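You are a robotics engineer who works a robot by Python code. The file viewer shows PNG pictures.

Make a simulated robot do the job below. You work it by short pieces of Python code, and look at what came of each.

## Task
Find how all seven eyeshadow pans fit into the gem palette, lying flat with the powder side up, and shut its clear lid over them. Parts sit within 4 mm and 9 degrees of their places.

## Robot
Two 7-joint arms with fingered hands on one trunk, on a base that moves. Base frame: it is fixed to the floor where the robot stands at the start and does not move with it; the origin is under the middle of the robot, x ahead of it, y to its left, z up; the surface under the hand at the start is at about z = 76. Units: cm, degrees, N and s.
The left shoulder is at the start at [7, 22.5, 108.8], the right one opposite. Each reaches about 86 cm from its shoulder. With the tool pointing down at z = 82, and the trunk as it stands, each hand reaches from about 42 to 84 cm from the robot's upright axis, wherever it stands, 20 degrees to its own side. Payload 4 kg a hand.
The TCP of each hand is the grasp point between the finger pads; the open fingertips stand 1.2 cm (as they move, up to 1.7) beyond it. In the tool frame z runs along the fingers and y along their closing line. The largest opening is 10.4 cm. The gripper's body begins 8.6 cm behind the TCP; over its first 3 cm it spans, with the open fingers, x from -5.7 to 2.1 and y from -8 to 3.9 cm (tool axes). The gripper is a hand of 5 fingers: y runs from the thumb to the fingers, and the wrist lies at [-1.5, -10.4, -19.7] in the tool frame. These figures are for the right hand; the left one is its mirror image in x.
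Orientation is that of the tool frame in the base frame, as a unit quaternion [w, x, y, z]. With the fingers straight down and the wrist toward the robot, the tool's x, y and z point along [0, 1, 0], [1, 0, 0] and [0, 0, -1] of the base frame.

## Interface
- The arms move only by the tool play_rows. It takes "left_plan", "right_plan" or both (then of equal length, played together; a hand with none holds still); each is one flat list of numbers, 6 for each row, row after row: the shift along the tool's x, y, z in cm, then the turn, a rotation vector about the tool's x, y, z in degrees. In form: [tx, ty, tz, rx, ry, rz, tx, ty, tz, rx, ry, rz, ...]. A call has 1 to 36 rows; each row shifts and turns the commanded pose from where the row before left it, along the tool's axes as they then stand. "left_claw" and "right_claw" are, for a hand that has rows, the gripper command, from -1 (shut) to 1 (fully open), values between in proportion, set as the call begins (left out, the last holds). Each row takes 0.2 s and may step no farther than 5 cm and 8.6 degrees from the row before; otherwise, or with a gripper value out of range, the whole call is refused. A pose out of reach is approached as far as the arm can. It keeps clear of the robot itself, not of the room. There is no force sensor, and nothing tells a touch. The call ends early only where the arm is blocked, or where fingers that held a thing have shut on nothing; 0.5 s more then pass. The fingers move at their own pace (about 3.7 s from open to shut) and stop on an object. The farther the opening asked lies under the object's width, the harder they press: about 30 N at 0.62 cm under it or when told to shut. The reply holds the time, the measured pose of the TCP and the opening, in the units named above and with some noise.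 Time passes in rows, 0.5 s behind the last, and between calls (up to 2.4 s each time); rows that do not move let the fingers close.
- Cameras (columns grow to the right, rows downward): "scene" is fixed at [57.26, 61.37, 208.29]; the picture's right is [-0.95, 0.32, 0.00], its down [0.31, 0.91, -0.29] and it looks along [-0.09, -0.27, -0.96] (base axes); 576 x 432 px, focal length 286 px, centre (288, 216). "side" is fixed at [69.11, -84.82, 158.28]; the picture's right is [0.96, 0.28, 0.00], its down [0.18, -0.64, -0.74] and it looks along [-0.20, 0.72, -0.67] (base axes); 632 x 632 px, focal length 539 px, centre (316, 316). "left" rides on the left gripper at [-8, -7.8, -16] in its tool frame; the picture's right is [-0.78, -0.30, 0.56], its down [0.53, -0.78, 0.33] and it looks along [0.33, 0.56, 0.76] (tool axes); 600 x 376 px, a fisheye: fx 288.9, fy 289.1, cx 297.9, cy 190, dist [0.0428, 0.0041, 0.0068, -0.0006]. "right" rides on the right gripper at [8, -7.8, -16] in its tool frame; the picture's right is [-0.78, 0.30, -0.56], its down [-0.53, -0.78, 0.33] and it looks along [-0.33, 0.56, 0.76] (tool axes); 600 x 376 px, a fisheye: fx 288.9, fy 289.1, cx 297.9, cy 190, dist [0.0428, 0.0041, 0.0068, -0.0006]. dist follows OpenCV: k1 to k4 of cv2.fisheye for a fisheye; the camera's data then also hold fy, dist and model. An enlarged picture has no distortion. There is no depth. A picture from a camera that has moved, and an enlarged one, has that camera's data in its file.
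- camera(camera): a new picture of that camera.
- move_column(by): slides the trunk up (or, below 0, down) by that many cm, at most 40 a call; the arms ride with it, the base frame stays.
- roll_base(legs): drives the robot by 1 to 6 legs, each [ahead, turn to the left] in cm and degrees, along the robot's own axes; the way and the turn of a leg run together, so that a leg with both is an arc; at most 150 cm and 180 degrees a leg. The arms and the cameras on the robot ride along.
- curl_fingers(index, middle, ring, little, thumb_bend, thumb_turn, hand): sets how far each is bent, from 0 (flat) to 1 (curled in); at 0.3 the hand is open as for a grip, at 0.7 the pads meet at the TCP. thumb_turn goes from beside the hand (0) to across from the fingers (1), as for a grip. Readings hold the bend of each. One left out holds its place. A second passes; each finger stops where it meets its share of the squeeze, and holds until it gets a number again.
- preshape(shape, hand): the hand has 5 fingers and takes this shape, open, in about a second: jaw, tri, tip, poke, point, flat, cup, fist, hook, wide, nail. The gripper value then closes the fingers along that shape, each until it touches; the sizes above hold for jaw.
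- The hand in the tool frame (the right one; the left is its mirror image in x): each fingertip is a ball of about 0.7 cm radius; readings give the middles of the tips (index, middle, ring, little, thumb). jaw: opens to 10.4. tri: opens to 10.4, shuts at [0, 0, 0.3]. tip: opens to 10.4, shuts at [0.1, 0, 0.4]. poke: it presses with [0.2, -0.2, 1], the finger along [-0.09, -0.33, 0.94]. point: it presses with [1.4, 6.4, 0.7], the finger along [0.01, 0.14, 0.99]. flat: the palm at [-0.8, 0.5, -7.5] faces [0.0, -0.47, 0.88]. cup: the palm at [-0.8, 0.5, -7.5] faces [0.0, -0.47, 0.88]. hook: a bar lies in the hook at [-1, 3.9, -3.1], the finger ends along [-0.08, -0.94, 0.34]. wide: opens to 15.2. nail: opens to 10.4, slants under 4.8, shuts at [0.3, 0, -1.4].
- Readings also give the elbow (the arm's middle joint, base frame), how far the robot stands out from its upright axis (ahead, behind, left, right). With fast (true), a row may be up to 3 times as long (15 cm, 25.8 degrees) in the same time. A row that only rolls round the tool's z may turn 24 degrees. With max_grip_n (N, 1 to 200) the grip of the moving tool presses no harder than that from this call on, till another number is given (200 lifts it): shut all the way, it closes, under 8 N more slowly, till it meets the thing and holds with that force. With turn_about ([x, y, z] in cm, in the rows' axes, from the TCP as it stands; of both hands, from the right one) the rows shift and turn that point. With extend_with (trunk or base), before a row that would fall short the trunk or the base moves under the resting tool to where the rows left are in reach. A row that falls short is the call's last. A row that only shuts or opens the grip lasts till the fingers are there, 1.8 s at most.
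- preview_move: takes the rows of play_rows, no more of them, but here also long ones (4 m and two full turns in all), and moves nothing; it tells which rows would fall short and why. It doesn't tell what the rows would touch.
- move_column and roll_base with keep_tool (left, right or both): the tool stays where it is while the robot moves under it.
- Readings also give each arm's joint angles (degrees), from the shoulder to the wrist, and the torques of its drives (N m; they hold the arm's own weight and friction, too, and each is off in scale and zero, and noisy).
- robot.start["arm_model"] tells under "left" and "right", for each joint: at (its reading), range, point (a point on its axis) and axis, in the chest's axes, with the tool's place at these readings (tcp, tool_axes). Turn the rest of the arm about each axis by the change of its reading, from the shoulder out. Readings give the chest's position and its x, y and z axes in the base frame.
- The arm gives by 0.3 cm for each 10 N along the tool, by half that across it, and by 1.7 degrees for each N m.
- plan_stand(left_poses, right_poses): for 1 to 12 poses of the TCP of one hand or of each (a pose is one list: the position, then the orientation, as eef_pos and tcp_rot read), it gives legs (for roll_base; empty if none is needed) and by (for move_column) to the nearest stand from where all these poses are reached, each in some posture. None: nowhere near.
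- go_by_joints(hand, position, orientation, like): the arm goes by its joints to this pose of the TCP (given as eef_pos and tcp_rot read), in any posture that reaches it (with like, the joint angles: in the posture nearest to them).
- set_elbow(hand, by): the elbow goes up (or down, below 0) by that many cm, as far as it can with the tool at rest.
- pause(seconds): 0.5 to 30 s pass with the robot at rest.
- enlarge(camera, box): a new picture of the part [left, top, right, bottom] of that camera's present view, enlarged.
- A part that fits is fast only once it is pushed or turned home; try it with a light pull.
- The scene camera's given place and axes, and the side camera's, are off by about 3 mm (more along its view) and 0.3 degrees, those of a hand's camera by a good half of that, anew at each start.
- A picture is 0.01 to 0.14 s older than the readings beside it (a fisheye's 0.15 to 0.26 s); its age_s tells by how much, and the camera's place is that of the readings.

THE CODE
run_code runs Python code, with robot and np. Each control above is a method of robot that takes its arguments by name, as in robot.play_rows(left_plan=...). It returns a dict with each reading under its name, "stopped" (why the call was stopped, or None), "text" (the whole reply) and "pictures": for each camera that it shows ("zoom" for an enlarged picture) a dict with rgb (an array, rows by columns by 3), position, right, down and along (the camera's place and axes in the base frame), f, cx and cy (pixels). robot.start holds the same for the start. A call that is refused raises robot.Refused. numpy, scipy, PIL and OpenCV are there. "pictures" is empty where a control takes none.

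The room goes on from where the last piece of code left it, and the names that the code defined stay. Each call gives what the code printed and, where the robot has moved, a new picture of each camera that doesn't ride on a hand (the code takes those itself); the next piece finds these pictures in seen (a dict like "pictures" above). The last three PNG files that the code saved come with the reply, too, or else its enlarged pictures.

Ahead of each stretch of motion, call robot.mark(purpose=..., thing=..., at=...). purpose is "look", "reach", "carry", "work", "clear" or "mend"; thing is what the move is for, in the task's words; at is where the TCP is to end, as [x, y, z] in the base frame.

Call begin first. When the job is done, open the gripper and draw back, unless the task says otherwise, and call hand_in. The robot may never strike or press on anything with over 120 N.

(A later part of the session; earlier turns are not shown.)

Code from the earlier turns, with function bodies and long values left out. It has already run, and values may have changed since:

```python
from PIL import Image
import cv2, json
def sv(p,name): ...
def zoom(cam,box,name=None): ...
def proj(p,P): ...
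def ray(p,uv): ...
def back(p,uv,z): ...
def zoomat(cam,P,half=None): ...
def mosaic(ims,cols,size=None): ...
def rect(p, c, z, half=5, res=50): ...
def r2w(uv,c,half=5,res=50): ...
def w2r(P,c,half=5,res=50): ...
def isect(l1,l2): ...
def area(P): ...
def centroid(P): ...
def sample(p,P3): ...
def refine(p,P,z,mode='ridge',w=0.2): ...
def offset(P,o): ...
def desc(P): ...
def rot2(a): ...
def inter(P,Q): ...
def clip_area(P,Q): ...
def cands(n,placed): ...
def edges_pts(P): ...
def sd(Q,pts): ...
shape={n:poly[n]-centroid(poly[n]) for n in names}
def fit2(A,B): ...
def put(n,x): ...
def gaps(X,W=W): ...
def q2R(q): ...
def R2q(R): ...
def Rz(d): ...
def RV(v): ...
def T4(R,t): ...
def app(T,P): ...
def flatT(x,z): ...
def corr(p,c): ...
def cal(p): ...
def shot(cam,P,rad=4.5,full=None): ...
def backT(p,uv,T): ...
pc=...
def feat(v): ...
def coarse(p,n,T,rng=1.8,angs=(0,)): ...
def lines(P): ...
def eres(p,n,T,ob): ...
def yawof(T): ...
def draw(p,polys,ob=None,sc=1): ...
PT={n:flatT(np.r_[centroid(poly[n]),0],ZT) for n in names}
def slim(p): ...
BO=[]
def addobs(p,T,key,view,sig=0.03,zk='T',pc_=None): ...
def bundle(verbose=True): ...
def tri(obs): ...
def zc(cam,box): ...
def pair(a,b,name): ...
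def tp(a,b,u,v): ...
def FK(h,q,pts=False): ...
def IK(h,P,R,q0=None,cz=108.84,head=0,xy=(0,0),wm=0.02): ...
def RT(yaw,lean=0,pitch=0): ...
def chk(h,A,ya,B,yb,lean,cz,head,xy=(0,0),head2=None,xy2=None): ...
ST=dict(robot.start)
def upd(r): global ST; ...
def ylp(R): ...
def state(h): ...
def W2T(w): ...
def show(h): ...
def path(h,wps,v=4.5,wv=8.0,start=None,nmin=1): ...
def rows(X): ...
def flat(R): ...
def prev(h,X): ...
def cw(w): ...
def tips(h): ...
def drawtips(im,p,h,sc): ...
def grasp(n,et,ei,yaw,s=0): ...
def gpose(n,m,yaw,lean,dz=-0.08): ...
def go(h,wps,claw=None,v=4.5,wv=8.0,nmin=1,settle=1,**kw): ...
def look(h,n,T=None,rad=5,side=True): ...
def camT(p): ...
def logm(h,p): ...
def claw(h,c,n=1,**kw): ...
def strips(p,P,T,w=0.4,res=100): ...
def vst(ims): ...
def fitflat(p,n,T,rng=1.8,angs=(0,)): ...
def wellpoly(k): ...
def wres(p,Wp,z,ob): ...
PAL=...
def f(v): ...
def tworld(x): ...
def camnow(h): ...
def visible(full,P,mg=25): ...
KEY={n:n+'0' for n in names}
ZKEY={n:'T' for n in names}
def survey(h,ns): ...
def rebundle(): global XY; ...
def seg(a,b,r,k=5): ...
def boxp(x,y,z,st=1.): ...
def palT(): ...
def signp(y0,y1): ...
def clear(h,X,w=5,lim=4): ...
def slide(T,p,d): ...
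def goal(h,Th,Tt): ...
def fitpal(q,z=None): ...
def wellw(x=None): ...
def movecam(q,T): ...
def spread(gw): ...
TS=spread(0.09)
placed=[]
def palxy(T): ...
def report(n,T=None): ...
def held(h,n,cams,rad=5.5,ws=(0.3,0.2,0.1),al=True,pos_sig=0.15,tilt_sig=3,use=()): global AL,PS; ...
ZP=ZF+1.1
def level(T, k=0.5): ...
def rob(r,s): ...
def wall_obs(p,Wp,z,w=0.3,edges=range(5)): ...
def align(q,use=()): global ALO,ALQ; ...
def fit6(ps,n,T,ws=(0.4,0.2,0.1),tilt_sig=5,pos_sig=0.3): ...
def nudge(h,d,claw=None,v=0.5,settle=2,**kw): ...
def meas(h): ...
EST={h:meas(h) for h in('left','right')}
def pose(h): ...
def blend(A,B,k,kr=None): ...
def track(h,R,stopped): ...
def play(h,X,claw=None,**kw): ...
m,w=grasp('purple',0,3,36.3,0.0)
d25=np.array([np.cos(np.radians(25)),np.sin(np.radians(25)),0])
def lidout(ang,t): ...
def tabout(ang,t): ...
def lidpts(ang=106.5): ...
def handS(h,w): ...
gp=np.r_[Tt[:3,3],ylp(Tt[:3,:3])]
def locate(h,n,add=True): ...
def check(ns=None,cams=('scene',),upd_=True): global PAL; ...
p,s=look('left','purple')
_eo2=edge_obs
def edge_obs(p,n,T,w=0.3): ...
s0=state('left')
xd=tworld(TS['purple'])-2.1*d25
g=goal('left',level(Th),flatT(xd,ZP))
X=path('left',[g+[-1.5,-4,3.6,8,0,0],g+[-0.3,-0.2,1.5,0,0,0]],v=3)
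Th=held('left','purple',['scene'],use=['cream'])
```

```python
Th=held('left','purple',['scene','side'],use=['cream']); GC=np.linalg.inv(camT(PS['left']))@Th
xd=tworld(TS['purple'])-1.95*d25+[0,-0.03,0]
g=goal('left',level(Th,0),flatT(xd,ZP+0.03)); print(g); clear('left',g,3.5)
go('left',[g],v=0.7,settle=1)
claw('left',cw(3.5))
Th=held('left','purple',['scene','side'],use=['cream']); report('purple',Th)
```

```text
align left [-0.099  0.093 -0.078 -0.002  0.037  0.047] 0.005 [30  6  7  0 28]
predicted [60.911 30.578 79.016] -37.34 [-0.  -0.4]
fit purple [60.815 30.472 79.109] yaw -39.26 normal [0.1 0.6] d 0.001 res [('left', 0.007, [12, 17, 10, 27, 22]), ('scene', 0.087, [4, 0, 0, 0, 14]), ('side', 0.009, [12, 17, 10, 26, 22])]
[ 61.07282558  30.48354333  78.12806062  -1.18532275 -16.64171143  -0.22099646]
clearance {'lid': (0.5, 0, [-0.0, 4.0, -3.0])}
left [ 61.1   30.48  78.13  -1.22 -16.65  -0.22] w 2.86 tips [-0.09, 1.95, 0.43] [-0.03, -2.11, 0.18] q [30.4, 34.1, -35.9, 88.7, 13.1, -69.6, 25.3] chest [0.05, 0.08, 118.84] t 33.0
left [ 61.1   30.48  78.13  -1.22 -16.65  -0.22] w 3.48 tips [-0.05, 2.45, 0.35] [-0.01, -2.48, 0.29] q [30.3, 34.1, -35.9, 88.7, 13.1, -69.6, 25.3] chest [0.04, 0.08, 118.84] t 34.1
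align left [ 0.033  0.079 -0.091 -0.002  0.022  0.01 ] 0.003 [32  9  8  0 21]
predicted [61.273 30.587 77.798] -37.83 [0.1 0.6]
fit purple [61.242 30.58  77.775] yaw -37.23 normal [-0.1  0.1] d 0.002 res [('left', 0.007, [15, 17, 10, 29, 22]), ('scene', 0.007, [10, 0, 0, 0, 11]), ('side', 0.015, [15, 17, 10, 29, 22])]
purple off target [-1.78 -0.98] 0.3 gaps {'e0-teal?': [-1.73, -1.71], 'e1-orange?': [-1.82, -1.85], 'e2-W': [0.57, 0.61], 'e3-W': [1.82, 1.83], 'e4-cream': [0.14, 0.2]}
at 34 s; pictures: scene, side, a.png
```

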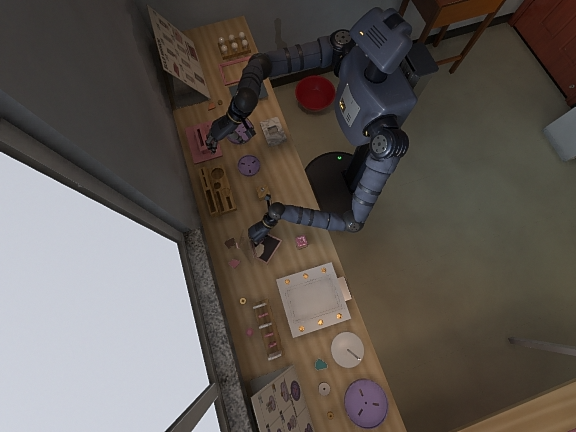

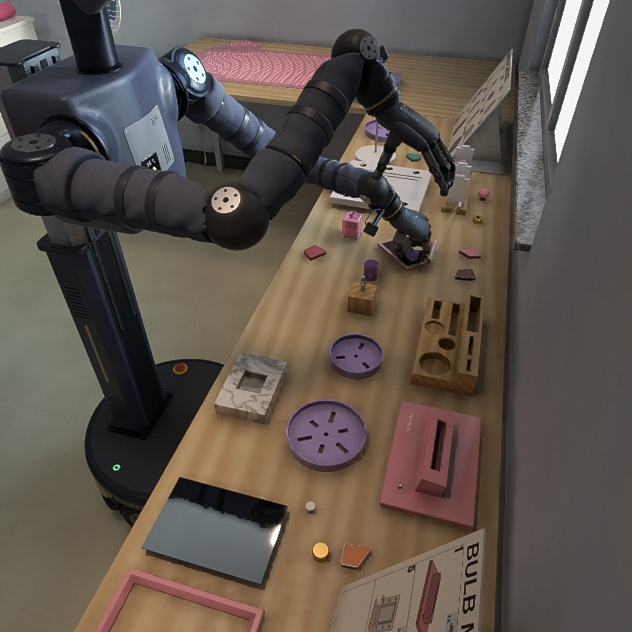

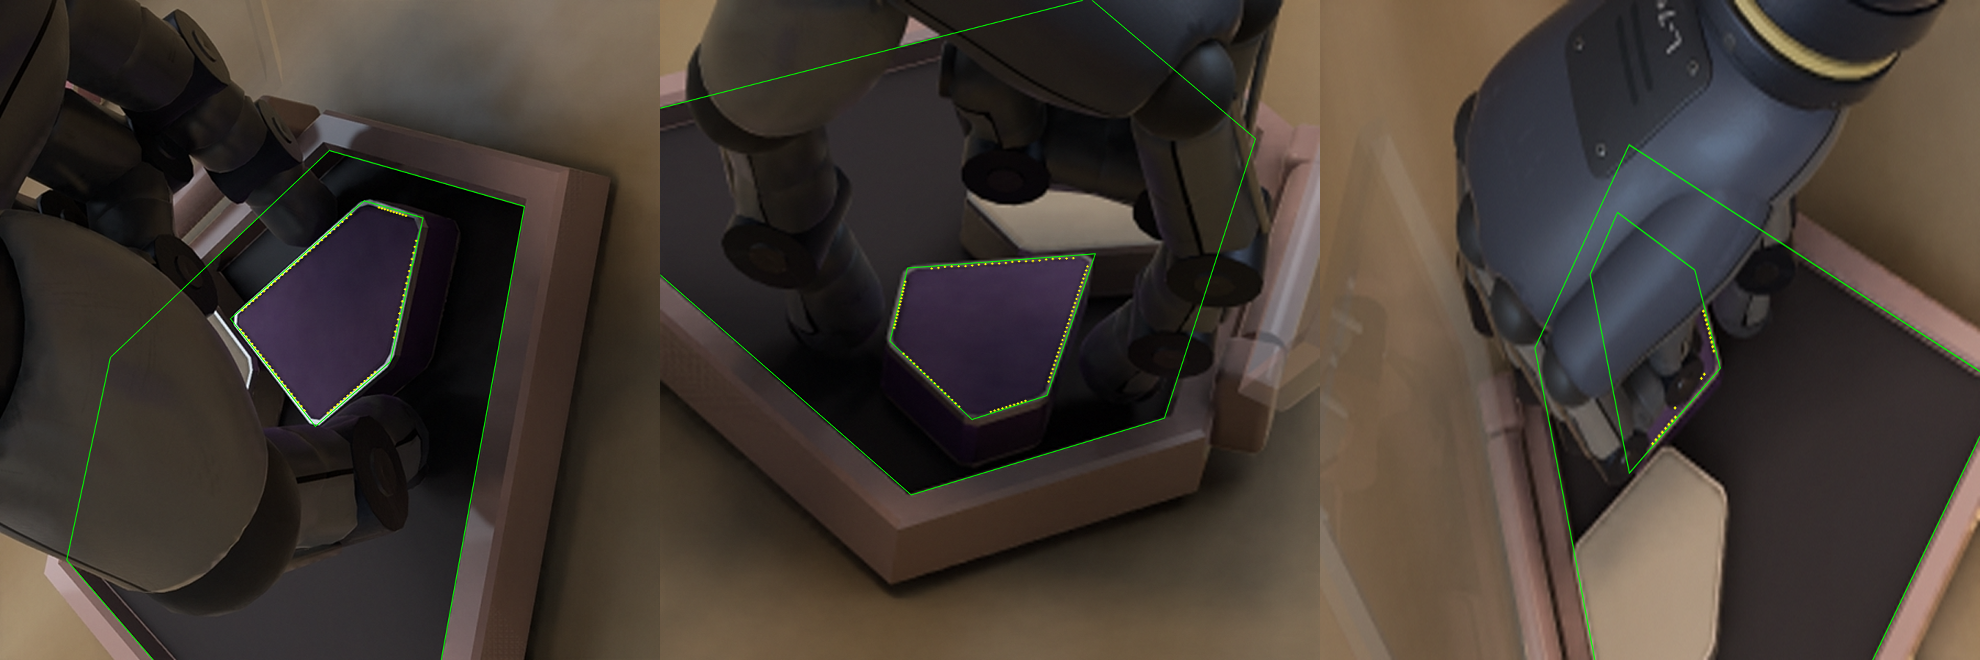

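```python
PT['purple']=flatT(np.r_[Th[:2,3],np.radians(yawof(Th))],ZP); KEY['purple']='purple1'; ZKEY['purple']='P'
dv=rot2(PAL[2])@np.array([1.82,0.93]); du=dv/np.linalg.norm(dv)
Pw=app(PT['purple'],shape['purple'])[:,:2]; N,D=lines(Pw); c=centroid(Pw)
t=(D[0]-N[0]@c)/(N[0]@du); cp=c+t*du; e=(Pw[1]-Pw[0]); l=np.linalg.norm(e); k=(cp-Pw[0])@e/l; print(k,l)
cp=Pw[0]+e/l*min(k,l-0.4)
TH=np.array([0,-2.5,0.38])
def at(pt,P,yaw,lean,pitch): return np.r_[np.array(P)-RT(yaw,lean,pitch)@pt,yaw,lean,pitch]
th0=app(pose('left'),TH); b0=np.r_[cp+N[0]*0.84,77.72]; print(th0,b0)
w1=at(TH,th0*.6+.4*(b0-np.r_[du*.15,0]),-1.2,-14,-12); w2=at(TH,b0-np.r_[du*.15,0],-1.2,-12,-25); w3=at(TH,b0+np.r_[dv*.75,0],-1.2,-12,-25)
X=path('left',[w1,w2,w3],v=0.6,wv=7); clear('left',X,3.5); clear('left',at(TH,b0+np.r_[dv*1.1,0],-1.2,-12,-25),3.5)
print(np.array([np.r_[app(W2T(x),TH),app(W2T(x),[0,2.45,.4])] for x in X]).round(2)); prev('left',X)
```

```text
1.9927414940347508 2.174941418136794
[58.60940113 30.64418165 77.75231946] [58.85619571 30.07797752 77.72      ]
clearance {'lid': (0.5, 0, [-0.0, 4.0, -3.0])}
clearance {'lid': (-0.0, 0, [-0.0, 2.0, 0.0])}
[[58.61 30.64 77.75 63.56 30.54 77.75]
 [58.62 30.6  77.75 63.56 30.44 77.95]
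 [58.63 30.5  77.75 63.54 30.24 78.35]
 [58.66 30.35 77.74 63.47 29.98 78.85]
 [58.69 30.18 77.72 63.34 29.71 79.34]
 [58.8  30.04 77.72 63.28 29.52 79.75]
 [59.3  30.23 77.72 63.78 29.71 79.75]
 [59.78 30.46 77.72 64.27 29.93 79.75]
 [60.1  30.62 77.72 64.58 30.1  79.75]
 [60.25 30.71 77.72 64.74 30.19 79.75]]
every row is in reach
left fingertips at the last pose, as now bent (base frame): [[64.7, 30.1, 79.8], [59.9, 30.3, 83.5], [59.2, 31.8, 84.6], [59.0, 32.9, 85.4], [60.2, 30.7, 77.9]]
at 34 s; pictures: scene, side
```

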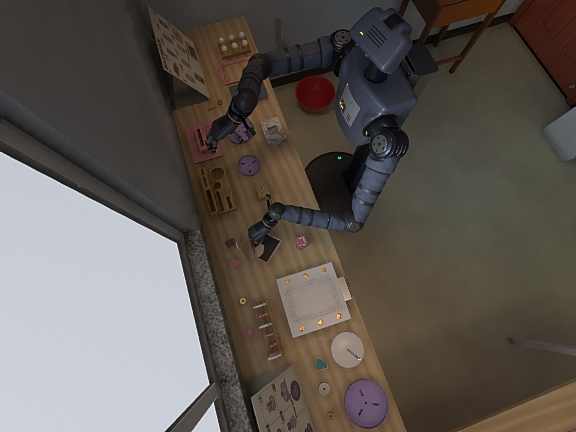

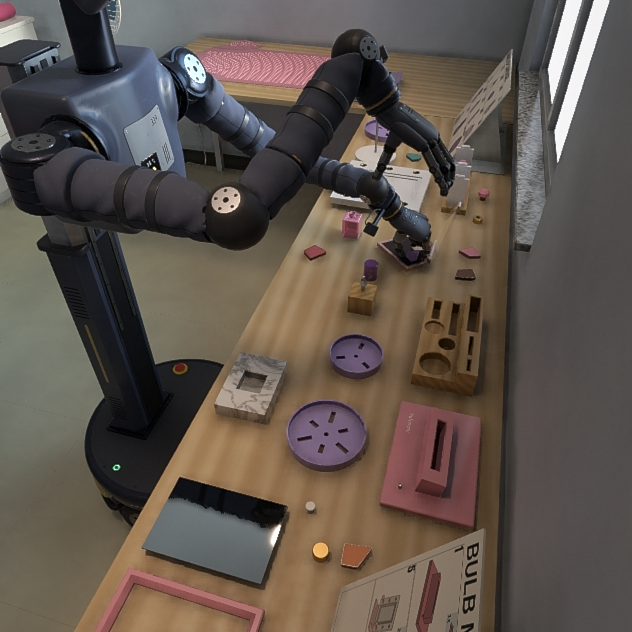

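```python
TH2=np.array([0,-1.95,0.38])
robot.mark(purpose='work',thing='purple eyeshadow pan',at=at(TH2,b0+np.r_[dv,0],-1.2,-12,-25)[:3].tolist())
go('left',[w1,w2],v=0.8,wv=7,settle=0)
go('left',[at(TH2,b0+np.r_[dv*.75,0],-1.2,-12,-25)],cw(2.4),v=0.4,settle=1)
def flatfit(h,n,T0,cams=('scene','side'),use=(),ws=(0.4,0.25,0.1)):
    global GC
    GC=np.linalg.inv(camnow(h))@T0
    T=held(h,n,list(cams),use=use,ws=ws,tilt_sig=1,pos_sig=0.08); report(n,T); return T
Th=flatfit('left','purple',T4(np.eye(3),np.r_[dv*.72,0])@PT['purple'],use=['cream'])
```

```text
left [ 60.77  29.6   79.2   -1.33 -12.02 -24.96] w 3.33 tips [-0.05, 2.45, 0.35] [-0.01, -2.48, 0.29] q [13.7, 38.5, -29.4, 98.5, -5.3, -42.9, 39.5] chest [0.0, 0.07, 118.82] t 35.8
left [ 61.83  30.41  78.87  -1.2  -12.   -25.  ] w 2.45 tips [0.02, 1.92, 0.34] [0.02, -1.9, 0.32] q [15.4, 38.1, -29.6, 95.5, -4.3, -41.7, 38.9] chest [0.0, 0.06, 118.82] t 37.4
align left [-0.114 -0.061 -0.102  0.019  0.001  0.016] 0.005 [ 0  6  0  7 33]
predicted [62.47  31.126 77.652] -37.22 [ 0. -0.]
fit purple [62.64  30.968 77.757] yaw -38.15 normal [0.1 0.1] d -0.002 res [('left', 0.006, [7, 17, 10, 29, 21]), ('scene', 0.009, [0, 0, 0, 14, 13]), ('side', 0.012, [15, 17, 10, 13, 15])]
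purple off target [-0.4  -0.53] -0.6 gaps {'e0-teal?': [-0.31, -0.32], 'e1-orange?': [-0.53, -0.59], 'e2-W': [-0.04, -0.03], 'e3-W': [0.47, 0.41], 'e4-cream': [0.35, 0.35]}
at 37 s; pictures: scene, side, a.png
```

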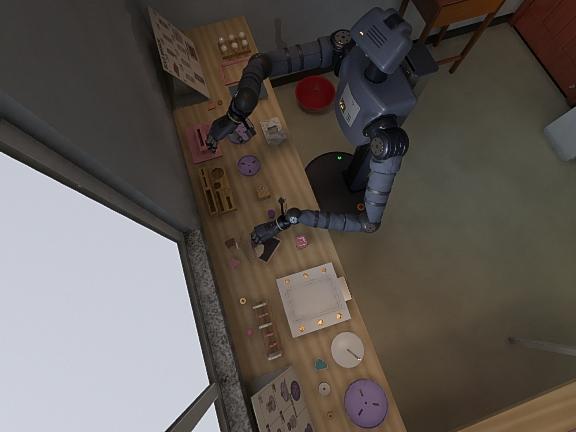

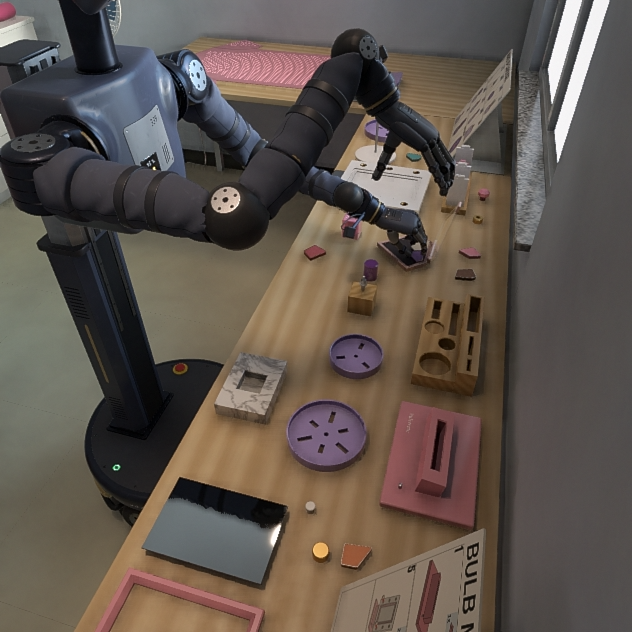

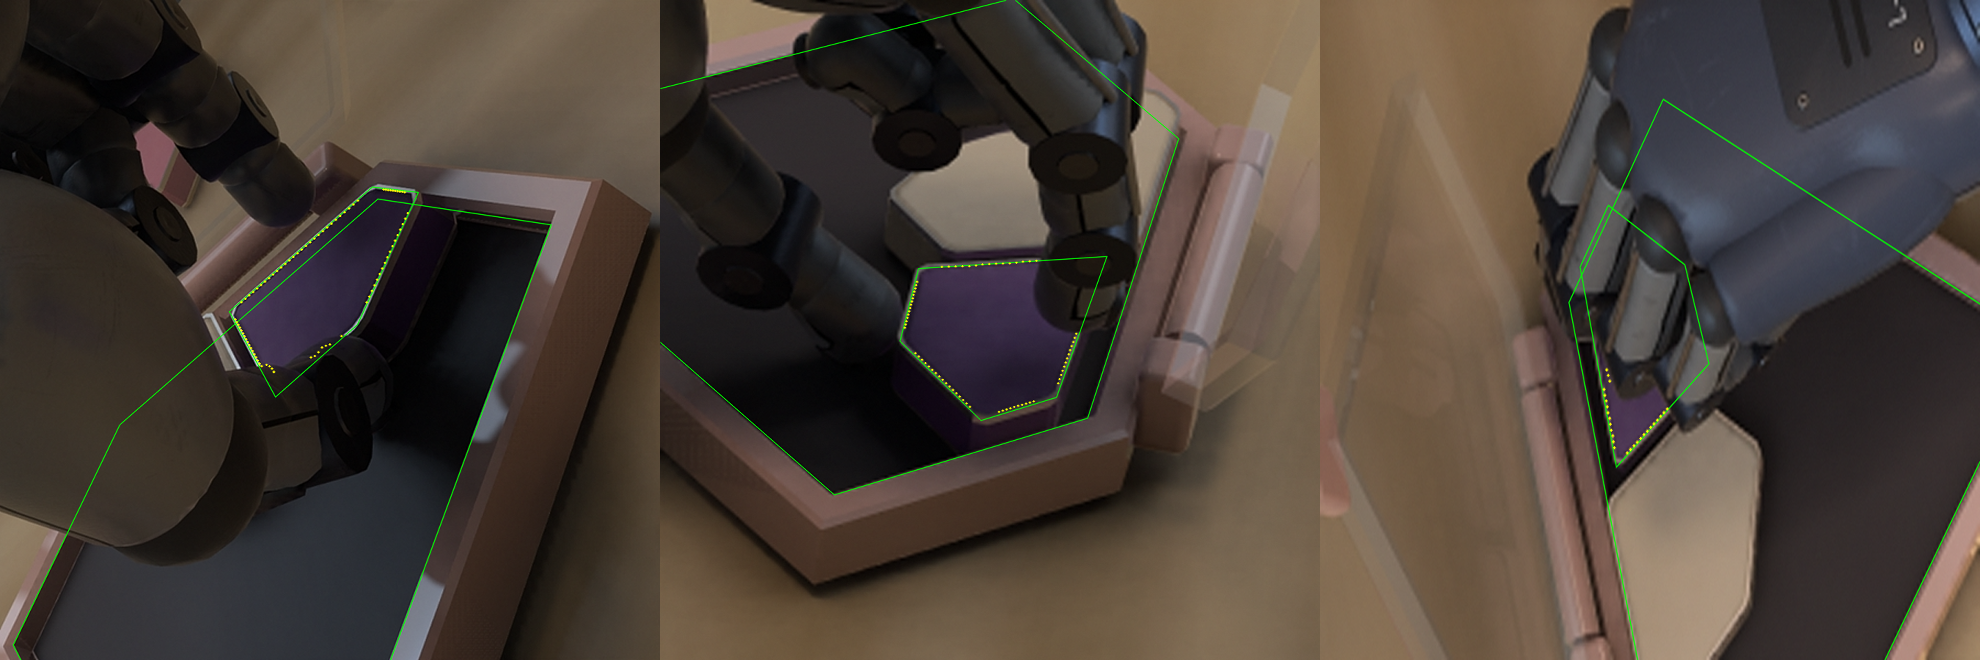

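```python
nudge('left',[0.45,0.48,0],v=0.25,settle=1)
Th=flatfit('left','purple',T4(np.eye(3),[.45,.45,0])@Th,use=['cream']); fitpal(PS['scene']); fitpal(PS['side'])
```

```text
left [ 62.33  30.87  78.9   -1.2  -12.   -25.  ] w 2.52 tips [0.02, 1.92, 0.34] [-0.05, -2.03, 0.26] q [16.2, 38.3, -29.7, 94.4, -3.5, -41.0, 38.5] chest [-0.13, -0.03, 118.86] t 38.7
align left [-0.028  0.046 -0.164 -0.001 -0.007 -0.002] 0.004 [ 0  8  0  7 31]
predicted [63.062 31.464 77.593] -38.15 [0.1 0.1]
fit purple [62.972 31.264 77.745] yaw -40.94 normal [-0.  -0.1] d 0.003 res [('left', 0.006, [10, 17, 10, 29, 22]), ('scene', 0.009, [0, 0, 0, 10, 13]), ('side', 0.007, [15, 17, 10, 16, 15])]
purple off target [-0.08 -0.21] -3.4 gaps {'e0-teal?': [0.09, -0.02], 'e1-orange?': [-0.06, -0.25], 'e2-W': [0.05, -0.01], 'e3-W': [0.24, -0.03], 'e4-cream': [0.31, 0.16]}
pal scene [64.675 34.196] -1.68 [3 0 4 0 9] 16
pal side [64.758 34.086] -6.04 [0 0 8 2 0] 17
at 39 s; pictures: scene, side, a.png
```

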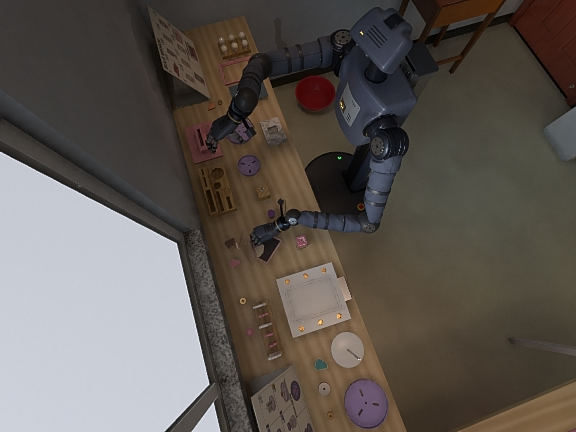

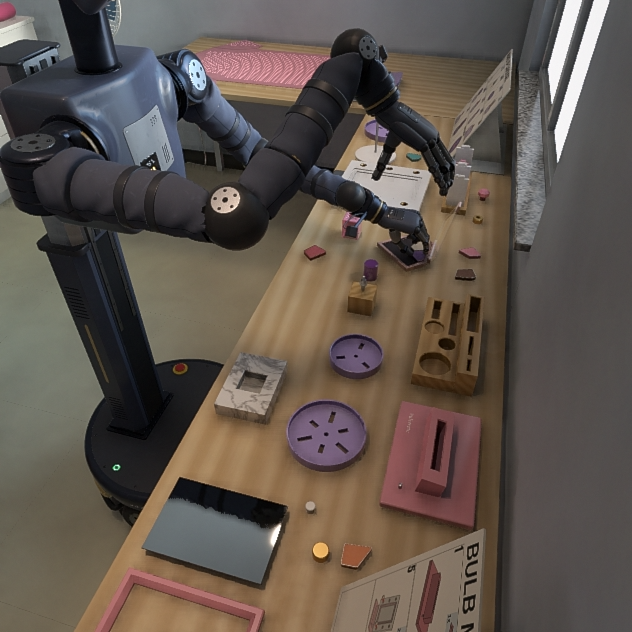

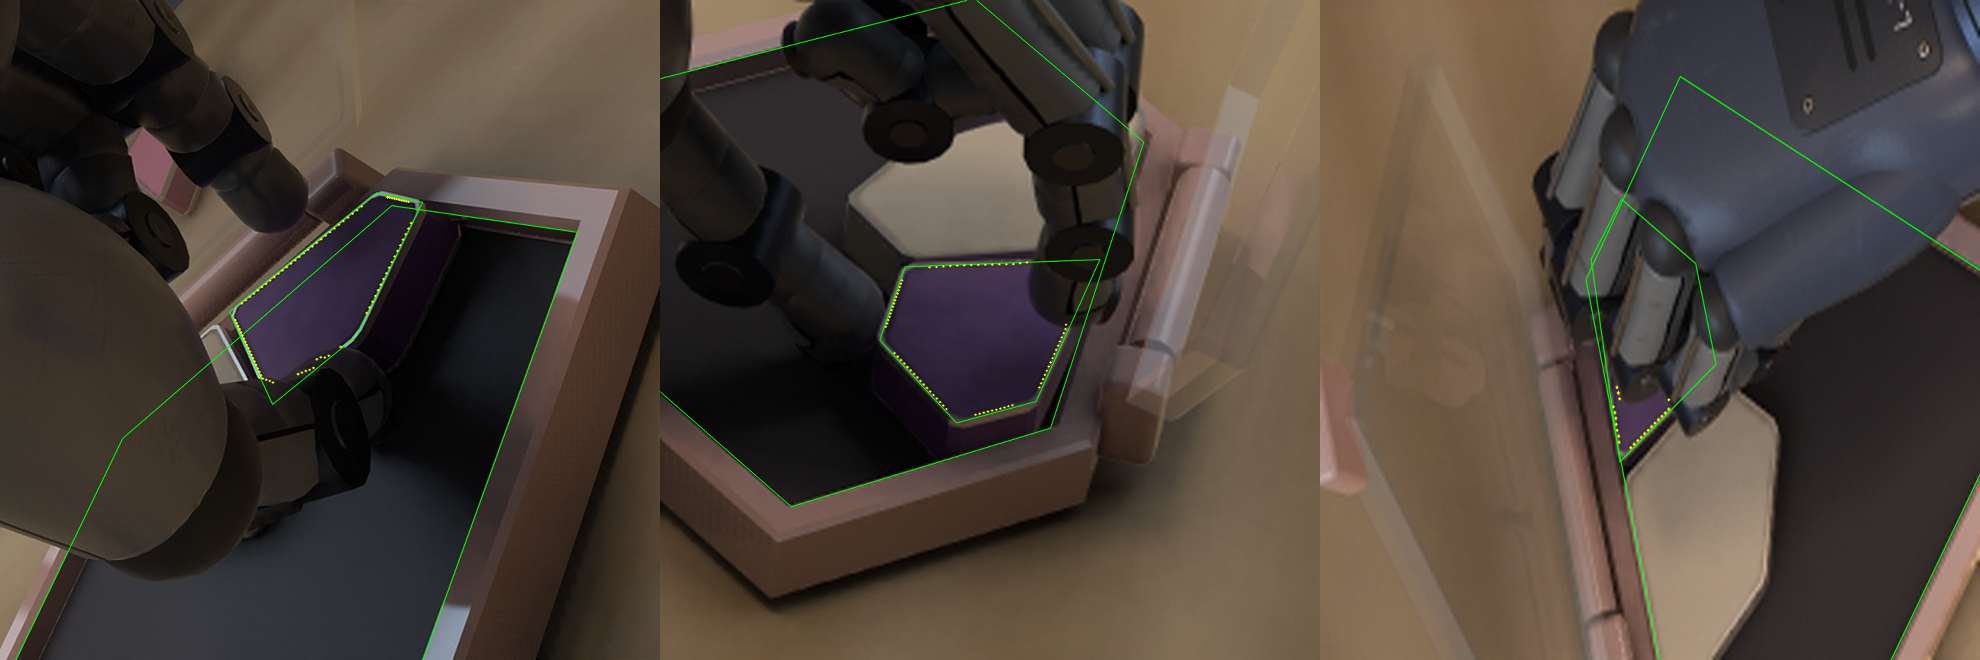

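```python
nudge('left',[0.21,0.08,0],v=0.2,settle=1)
Th=flatfit('left','purple',T4(np.eye(3),[.1,.12,0])@Th@T4(Rz(2.5),[0,0,0]),use=['cream'])
```

```text
left [ 62.54  30.95  78.9   -1.2  -12.   -25.  ] w 2.37 tips [0.02, 1.92, 0.34] [0.01, -2.07, 0.27] q [16.6, 38.2, -29.8, 94.0, -3.3, -40.8, 38.3] chest [-0.14, -0.03, 118.86] t 39.6
align left [-0.009  0.056 -0.203  0.01  -0.006 -0.04 ] 0.004 [ 0 10  0  7 30]
predicted [63.061 31.438 77.542] -38.48 [-0.  -0.1]
fit purple [63.141 31.452 77.774] yaw -37.51 normal [-0.2 -0. ] d 0.004 res [('left', 0.006, [5, 17, 10, 29, 22]), ('scene', 0.004, [0, 0, 0, 8, 11]), ('side', 0.018, [15, 17, 10, 15, 17])]
purple off target [ 0.08 -0.02] 0.0 gaps {'e0-teal?': [0.18, 0.2], 'e1-orange?': [0.17, 0.13], 'e2-W': [-0.03, 0.0], 'e3-W': [-0.03, -0.04], 'e4-cream': [0.06, 0.11]}
at 40 s; pictures: scene, side, a.png
```

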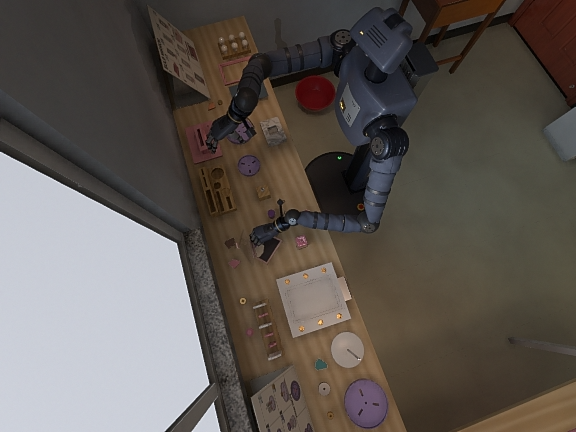

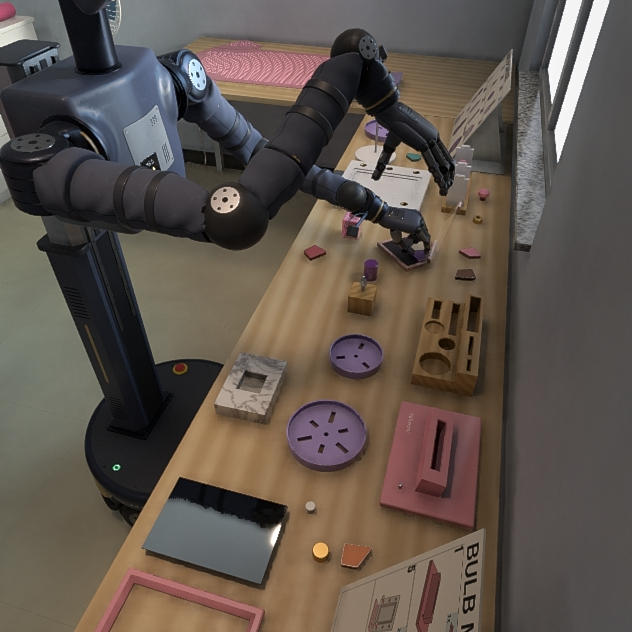

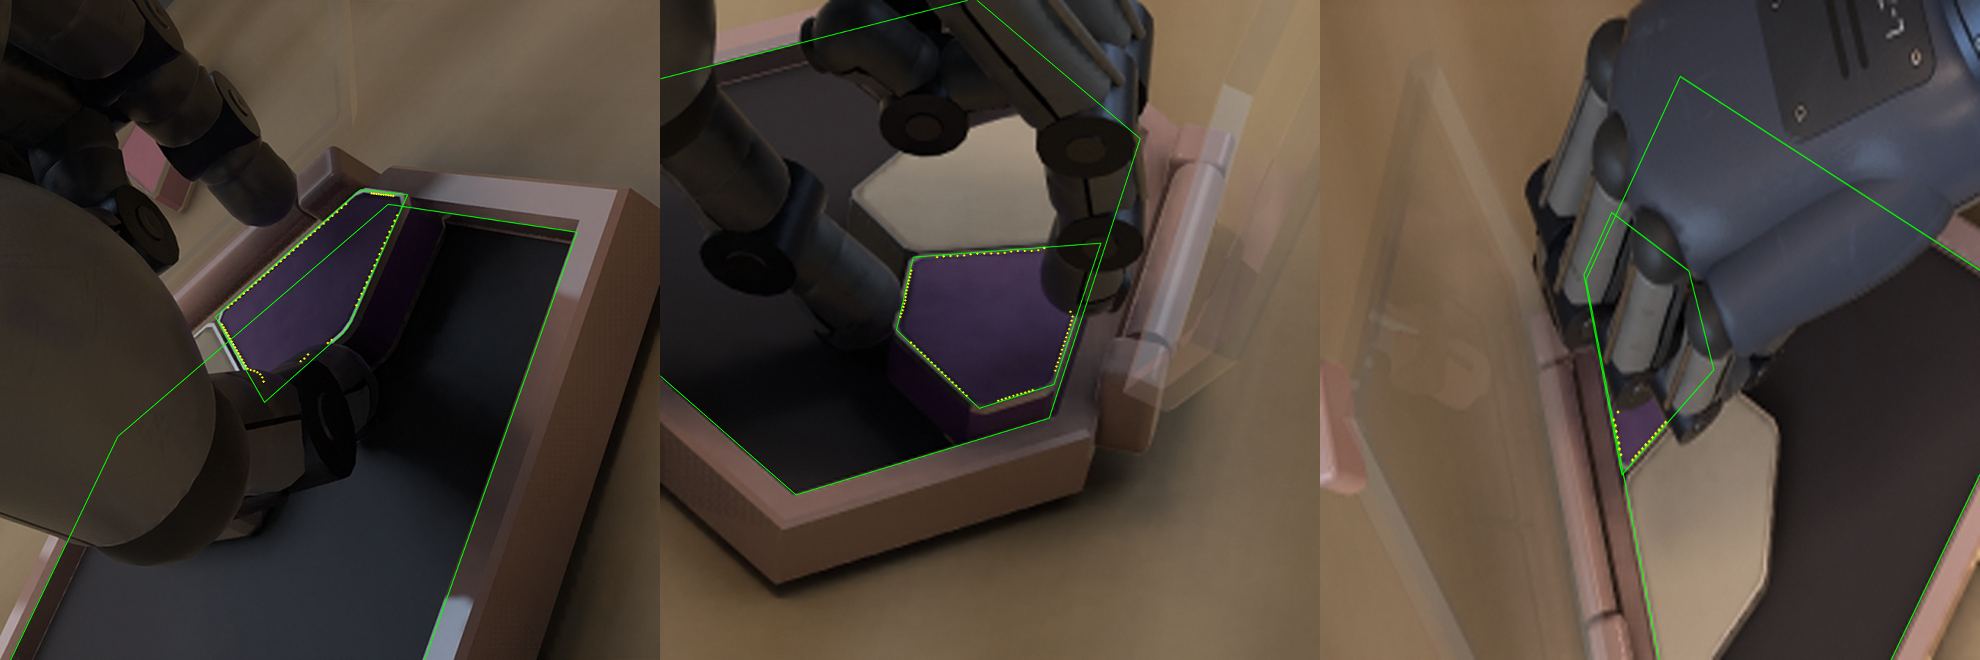

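```python
placed.append('purple'); PT['purple']=flatT(np.r_[Th[:2,3],np.radians(yawof(Th))],ZP)
def bis(n,et,ei):
    N,D=lines(shape[n]); u=N[ei]-N[et]; return np.degrees(np.arctan2(u[1],u[0]))
yw=bis('pink',3,1); print(yw)
for s_ in (0,0.2,0.4): m,w=grasp('pink',3,1,yw,s_)
m,w=grasp('pink',3,1,yw,0.1)
for lean in (0,-8,-12,-16,-20):
    g=gpose('pink',m,yw,lean,0.02); print(lean); clear('left',[g,g+[0,0,3,0,0,0]],4.8)
    for head in (0,-15,-25): print('   ',head,*[f'{cz}:'+chk('left',g[:3],yw,[61,39.5,79],yw+9,lean,cz,head) for cz in (104,109,114,119)])
```

```text
-64.83842406928619
 edge 3 at 1.45 of 4.31 off normal 5.0
 edge 1 at 0.94 of 3.0 off normal 5.0
 width 3.59 mid [ 0.03 -0.06]
 edge 3 at 1.25 of 4.31 off normal 5.0
 edge 1 at 1.14 of 3.0 off normal 5.0
 width 3.62 mid [0.21 0.02]
 edge 3 at 1.05 of 4.31 off normal 5.0
 edge 1 at 1.34 of 3.0 off normal 5.0
 width 3.66 mid [0.39 0.11]
 edge 3 at 1.35 of 4.31 off normal 5.0
 edge 1 at 1.04 of 3.0 off normal 5.0
 width 3.61 mid [ 0.12 -0.02]
0
clearance {'lid': (3.4, 0, [-1.0, -3.0, -10.0]), 'sill': (0.9, 1, [5.0, 3.0, -9.0])}
    0 104:[-4,33] 109:[-5,37] 114:[-6,40] 119:[-7,44]
    -15 104:[-2,26] 109:[-2,26] 114:[-3,28] 119:[-4,32]
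    -25 104:[-0,13] 109:[-1,17] 114:[-2,23] 119:[-3,28]
-8
clearance {'lid': (1.8, 0, [-1.0, -3.0, -10.0]), 'sill': (1.9, 1, [5.0, 3.0, -8.0])}
    0 104:[-3,40] 109:[-3,43] 114:[-4,47] 119:[-5,51]
    -15 104:[18,29] 109:[-0,30] 114:[-1,32] 119:[-2,36]
    -25 104:[28,16] 109:[30,21] 114:[16,27] 119:[-1,34]
-12
clearance {'lid': (1.1, 0, [-1.0, -3.0, -10.0]), 'sill': (2.4, 1, [5.0, 3.0, -6.0])}
    0 104:[-2,43] 109:[-2,47] 114:[-3,51] 119:[-4,54]
    -15 104:[32,31] 109:[26,32] 114:[5,34] 119:[-1,38]
    -25 104:[31,17] 109:[32,26] 114:[31,30] 119:[10,37]
-16
clearance {'lid': (0.3, 0, [-1.0, -3.0, -10.0]), 'sill': (2.8, 1, [5.0, 3.0, -6.0])}
    0 104:[-1,47] 109:[-1,50] 114:[-2,54] 119:[-3,58]
    -15 104:[40,33] 109:[36,34] 114:[27,36] 119:[-0,41]
    -25 104:[33,19] 109:[34,25] 114:[39,33] 119:[28,37]
-20
clearance {'lid': (-0.4, 0, [-1.0, -3.0, -10.0]), 'sill': (3.2, 1, [5.0, 3.0, -6.0])}
    0 104:[17,50] 109:[-0,54] 114:[-1,58] 119:[-2,63]
    -15 104:[43,36] 109:[44,36] 114:[36,38] 119:[22,44]
    -25 104:[36,21] 109:[37,29] 114:[41,33] 119:[37,37]
at 40 s; pictures: none, as the robot has not moved
```

```python
robot.mark(purpose='clear',thing='purple eyeshadow pan',at=[58,40,87])
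s0=state('left')
X=path('left',[s0+[-0.8,-0.2,0.5,0,0,0],[59,32,83,-10,-10,-15],[58,42,87,-45,-7,0]],v=3.5); clear('left',X,4.8)
play('left',X[:3]); play('left',np.vstack([state('left'),X[3:]]),cw(4.9))
robot.mark(purpose='reach',thing='pink eyeshadow pan',at=[75.5,37.7,77.2])
def resync():
    for h in EST: EST[h]=meas(h)
    print(ST['robot x, y, heading']); show('left'); show('right')
upd(robot.roll_base(legs=[[0,-25]],keep_tool='left')); upd(robot.move_column(by=-10,keep_tool='left')); resync()
check(); report('cream'); report('purple')
g=gpose('pink',m,yw,-7,0.02)
X=path('left',[[66,49,86.5,-60,-5],[74,43,83,yw,-6],g+[0,0.2,2.2,0,0,0]],v=3.5); clear('left',X,4.9); prev('left',np.vstack([X,g]))
```

```text
clearance {'lid': (-0.1, 0, [-0.0, 3.0, 0.0])}
left [ 59.95  31.25  81.43  -4.52 -11.21 -20.64] w 2.45 tips [0.02, 1.92, 0.34] [-0.05, -1.97, 0.24] q [16.5, 45.3, -30.5, 101.6, 7.3, -45.5, 35.1] chest [0.11, 0.02, 118.8] t 40.5
left [ 58.04  42.07  86.86 -44.99  -6.93  -0.03] w 4.8 tips [0.0, 3.13, 0.42] [-0.01, -3.17, 0.31] q [40.5, 61.8, -39.2, 79.1, 88.6, -58.2, -45.8] chest [0.1, 0.01, 118.8] t 42.3
[0.0, -0.41, -24.8]
left [ 58.06  42.08  86.84 -44.89  -6.88   0.12] w 4.8 tips [0.0, 3.13, 0.42] [-0.01, -3.17, 0.31] q [26.4, 119.4, -63.2, 94.5, 159.2, -33.4, -78.0] chest [0.04, -0.1, 108.76] t 49.1
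right [ 56.08 -24.39 103.57 -24.91   0.1    0.06] w 10.39 tips [0.65, 5.83, 0.3] [-0.02, -5.86, 0.21] q [87.2, 7.0, -58.9, 81.0, 45.8, -103.1, 57.3] chest [0.04, -0.1, 108.76] t 49.1
pal scene [64.643 34.08 ] -2.7 [31  9  0  2  9] 72
scene cream [ 0.002 -0.002] 0.0 (0.039, 0.012, [28, 2, 11, 3, 13, 22], 79)
scene purple [-0.01   0.003] -0.0 (0.052, 0.005, [15, 17, 10, 29, 22], 93)
cream off target [ 0.06 -0.06] 0.2 gaps {'e0-W': [0.0, -0.0], 'e1-W': [0.03, 0.1], 'e2-pink?': [0.17, 0.23], 'e3-brown?': [0.2, 0.2], 'e4-teal?': [0.16, 0.15], 'e5-purple': [0.1, 0.06]}
purple off target [ 0.07 -0.02] -0.0 gaps {'e0-teal?': [0.18, 0.19], 'e1-orange?': [0.16, 0.12], 'e2-W': [-0.02, 0.01], 'e3-W': [-0.02, -0.03], 'e4-cream': [0.06, 0.1]}
clearance {'plates': (3.0, 4, [-0.0, -4.0, -2.0]), 'lid': (2.6, 10, [-0.0, -3.0, -9.0]), 'sill': (1.8, 9, [5.0, 3.0, -8.0])}
every row is in reach
left fingertips at the last pose, as now bent (base frame): [[77.0, 34.7, 77.0], [75.7, 37.8, 82.1], [77.0, 38.9, 83.1], [77.8, 39.5, 84.0], [74.3, 40.4, 77.1]]
at 49 s; pictures: scene, side, c.png
```

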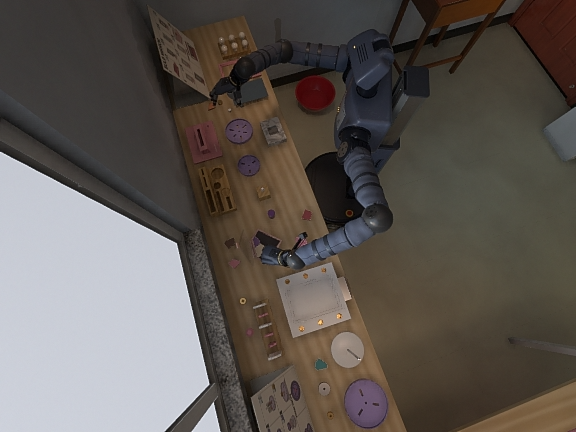

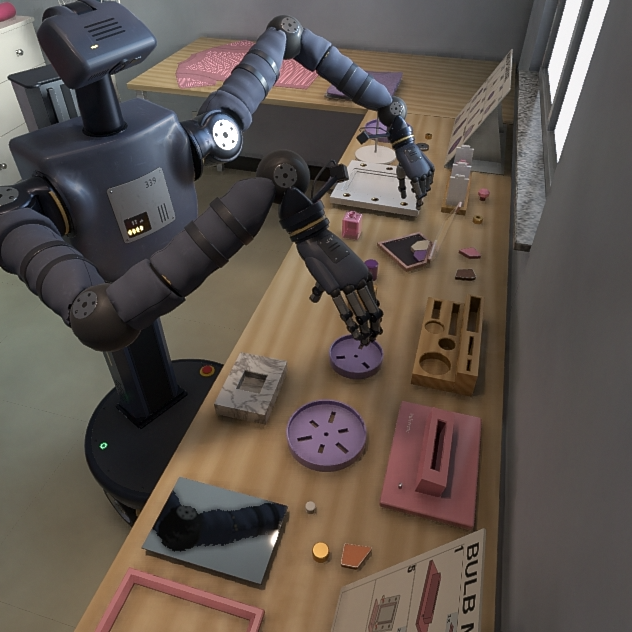

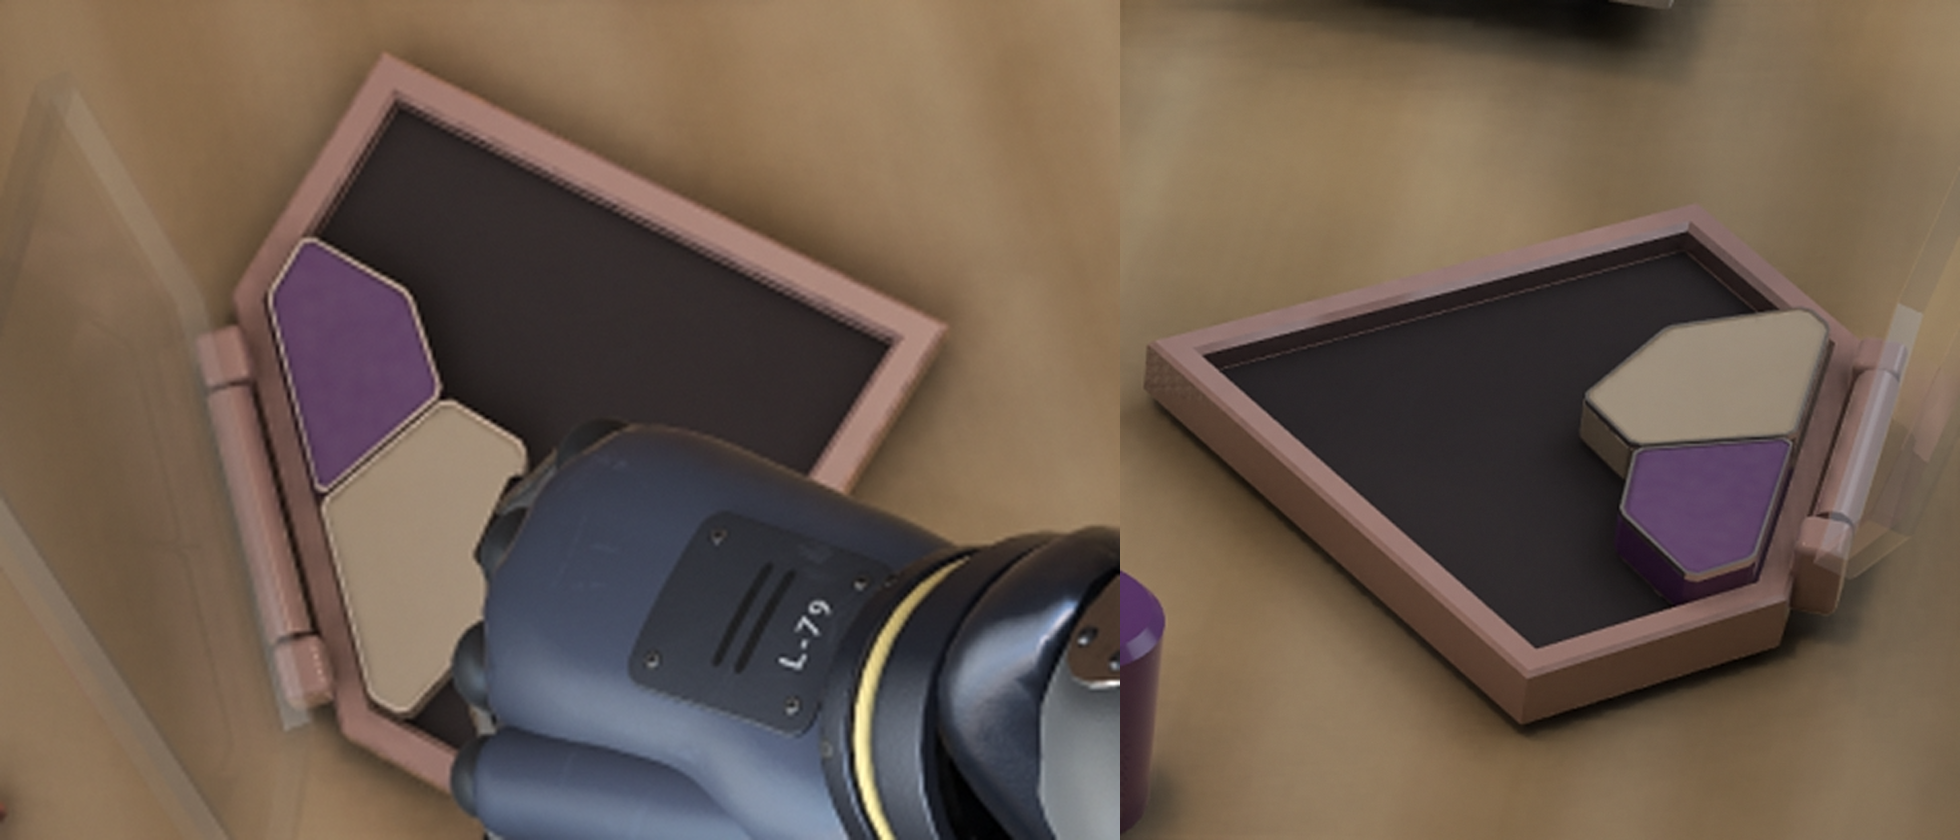

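```python
survey('left',['red','brown','pink'])
play('left',np.vstack([X,X[-1:]]))
T=locate('left','pink'); look('left','pink');
```

```text
left brown [ 0.048 -0.076] 0.4 (0.031, 0.003, [21, 28, 7, 0, 13], 69) True
left pink [ 0.618 -0.605] 40.3 (0.042, 0.015, [1, 0, 0, 4], 6) False
left [ 75.65  37.66  79.37 -64.82  -7.02   0.02] w 4.8 tips [0.0, 3.13, 0.42] [-0.01, -3.17, 0.31] q [55.2, 64.0, -38.0, 32.6, 101.2, -75.5, -85.1] chest [0.04, -0.1, 108.73] t 51.4
left pink [ 0.014 -0.317] 0.24 (0.029, 0.003, [26, 20, 27, 30], 103)
at 51 s; pictures: scene, side, a.png
```

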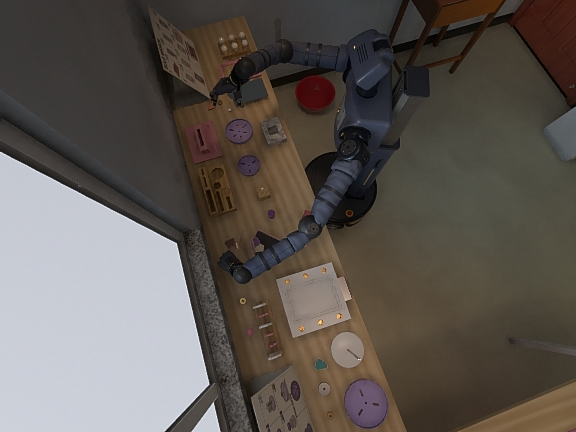

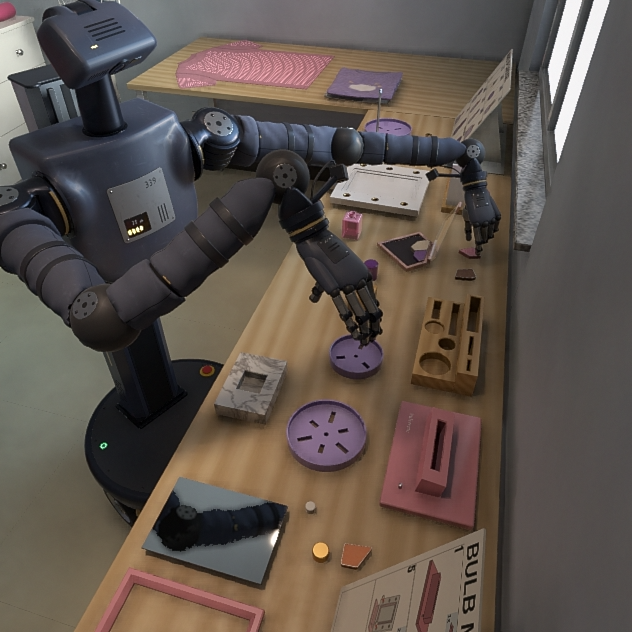

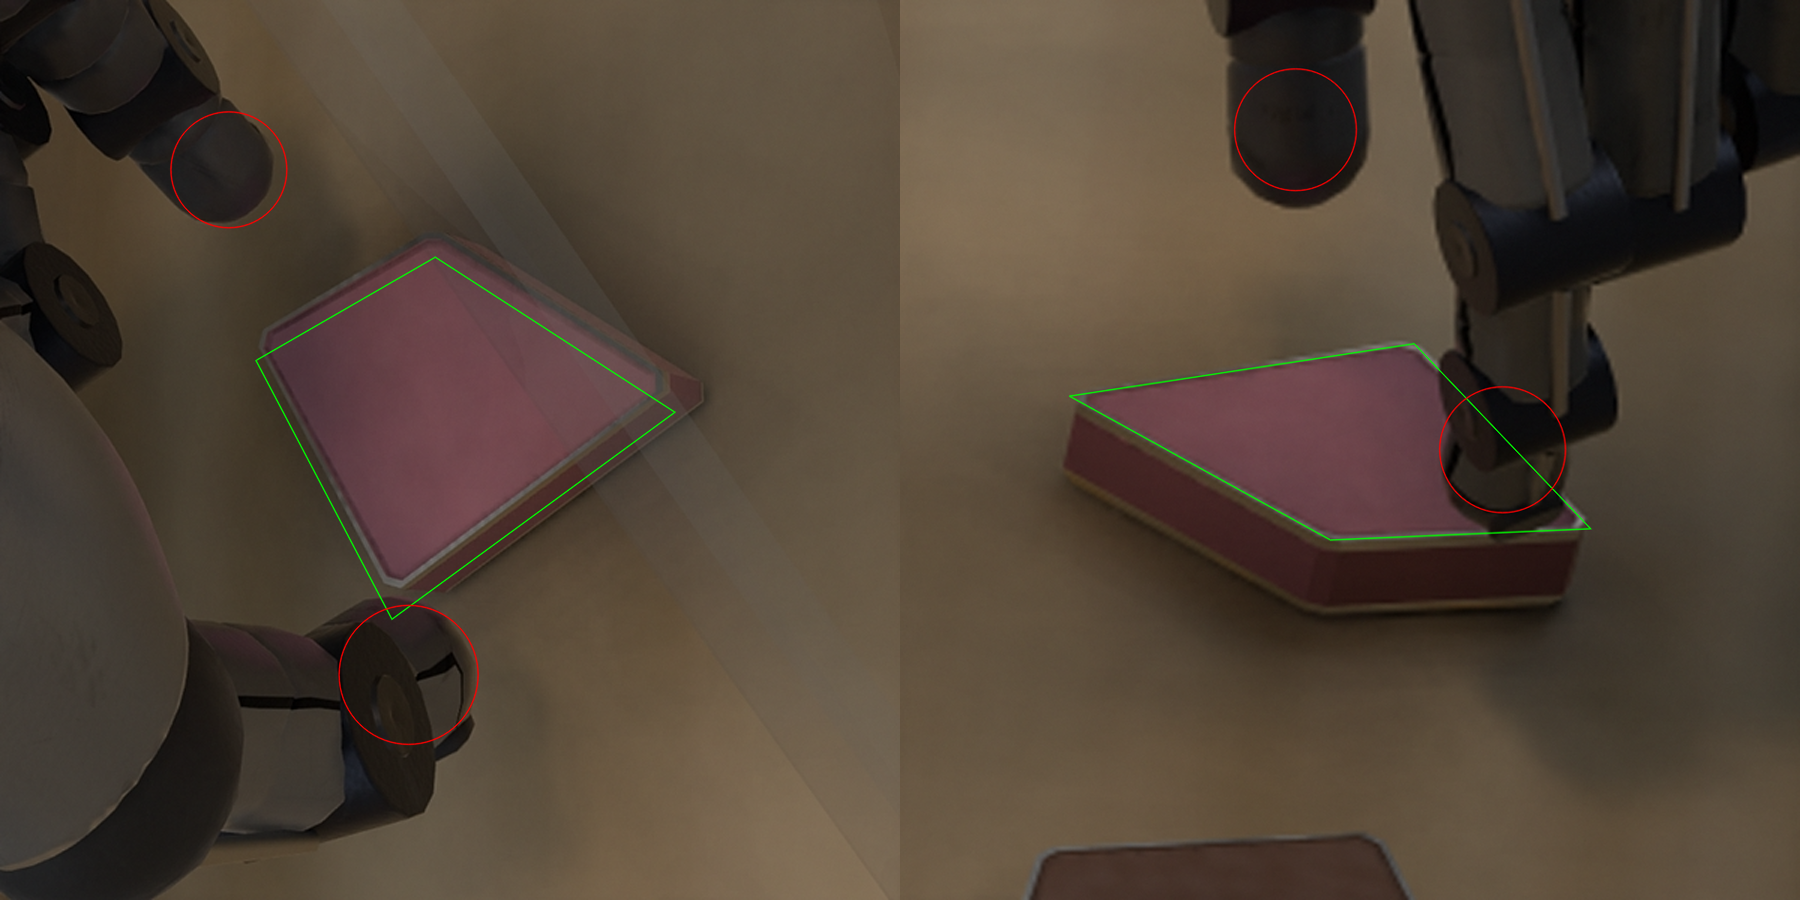

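```python
BO.pop()
g2=g+[0,-0.08,0,0,0,0]
go('left',[g2],v=1.2,settle=0)
claw('left',-1,max_grip_n=8)
p,s=look('left','pink')
Th,obs=fit6([cal(p),cal(s)],'pink',PT['pink']); GC=np.linalg.inv(camT(cal(p)))@Th
```

```text
left [ 75.66  37.45  77.28 -64.84  -7.     0.  ] w 4.8 tips [0.0, 3.13, 0.42] [-0.01, -3.17, 0.31] q [53.5, 62.5, -37.2, 30.4, 101.7, -74.1, -87.4] chest [0.04, -0.1, 108.73] t 52.6
left [ 75.66  37.45  77.28 -64.84  -7.     0.  ] w 2.93 tips [-0.1, 2.23, 0.38] [-0.01, -2.44, 0.34] q [53.5, 62.5, -37.2, 30.4, 101.7, -74.1, -87.4] chest [0.05, -0.1, 108.73] t 54.1
fit pink [75.722 37.647 76.87 ] yaw -0.17 normal [-1.6 -2.2] d 0.003 res [('left', 0.006, [26, 17, 27, 21]), ('side', 0.027, [26, 3, 0, 13])]
at 54 s; pictures: scene, side, a.png
```

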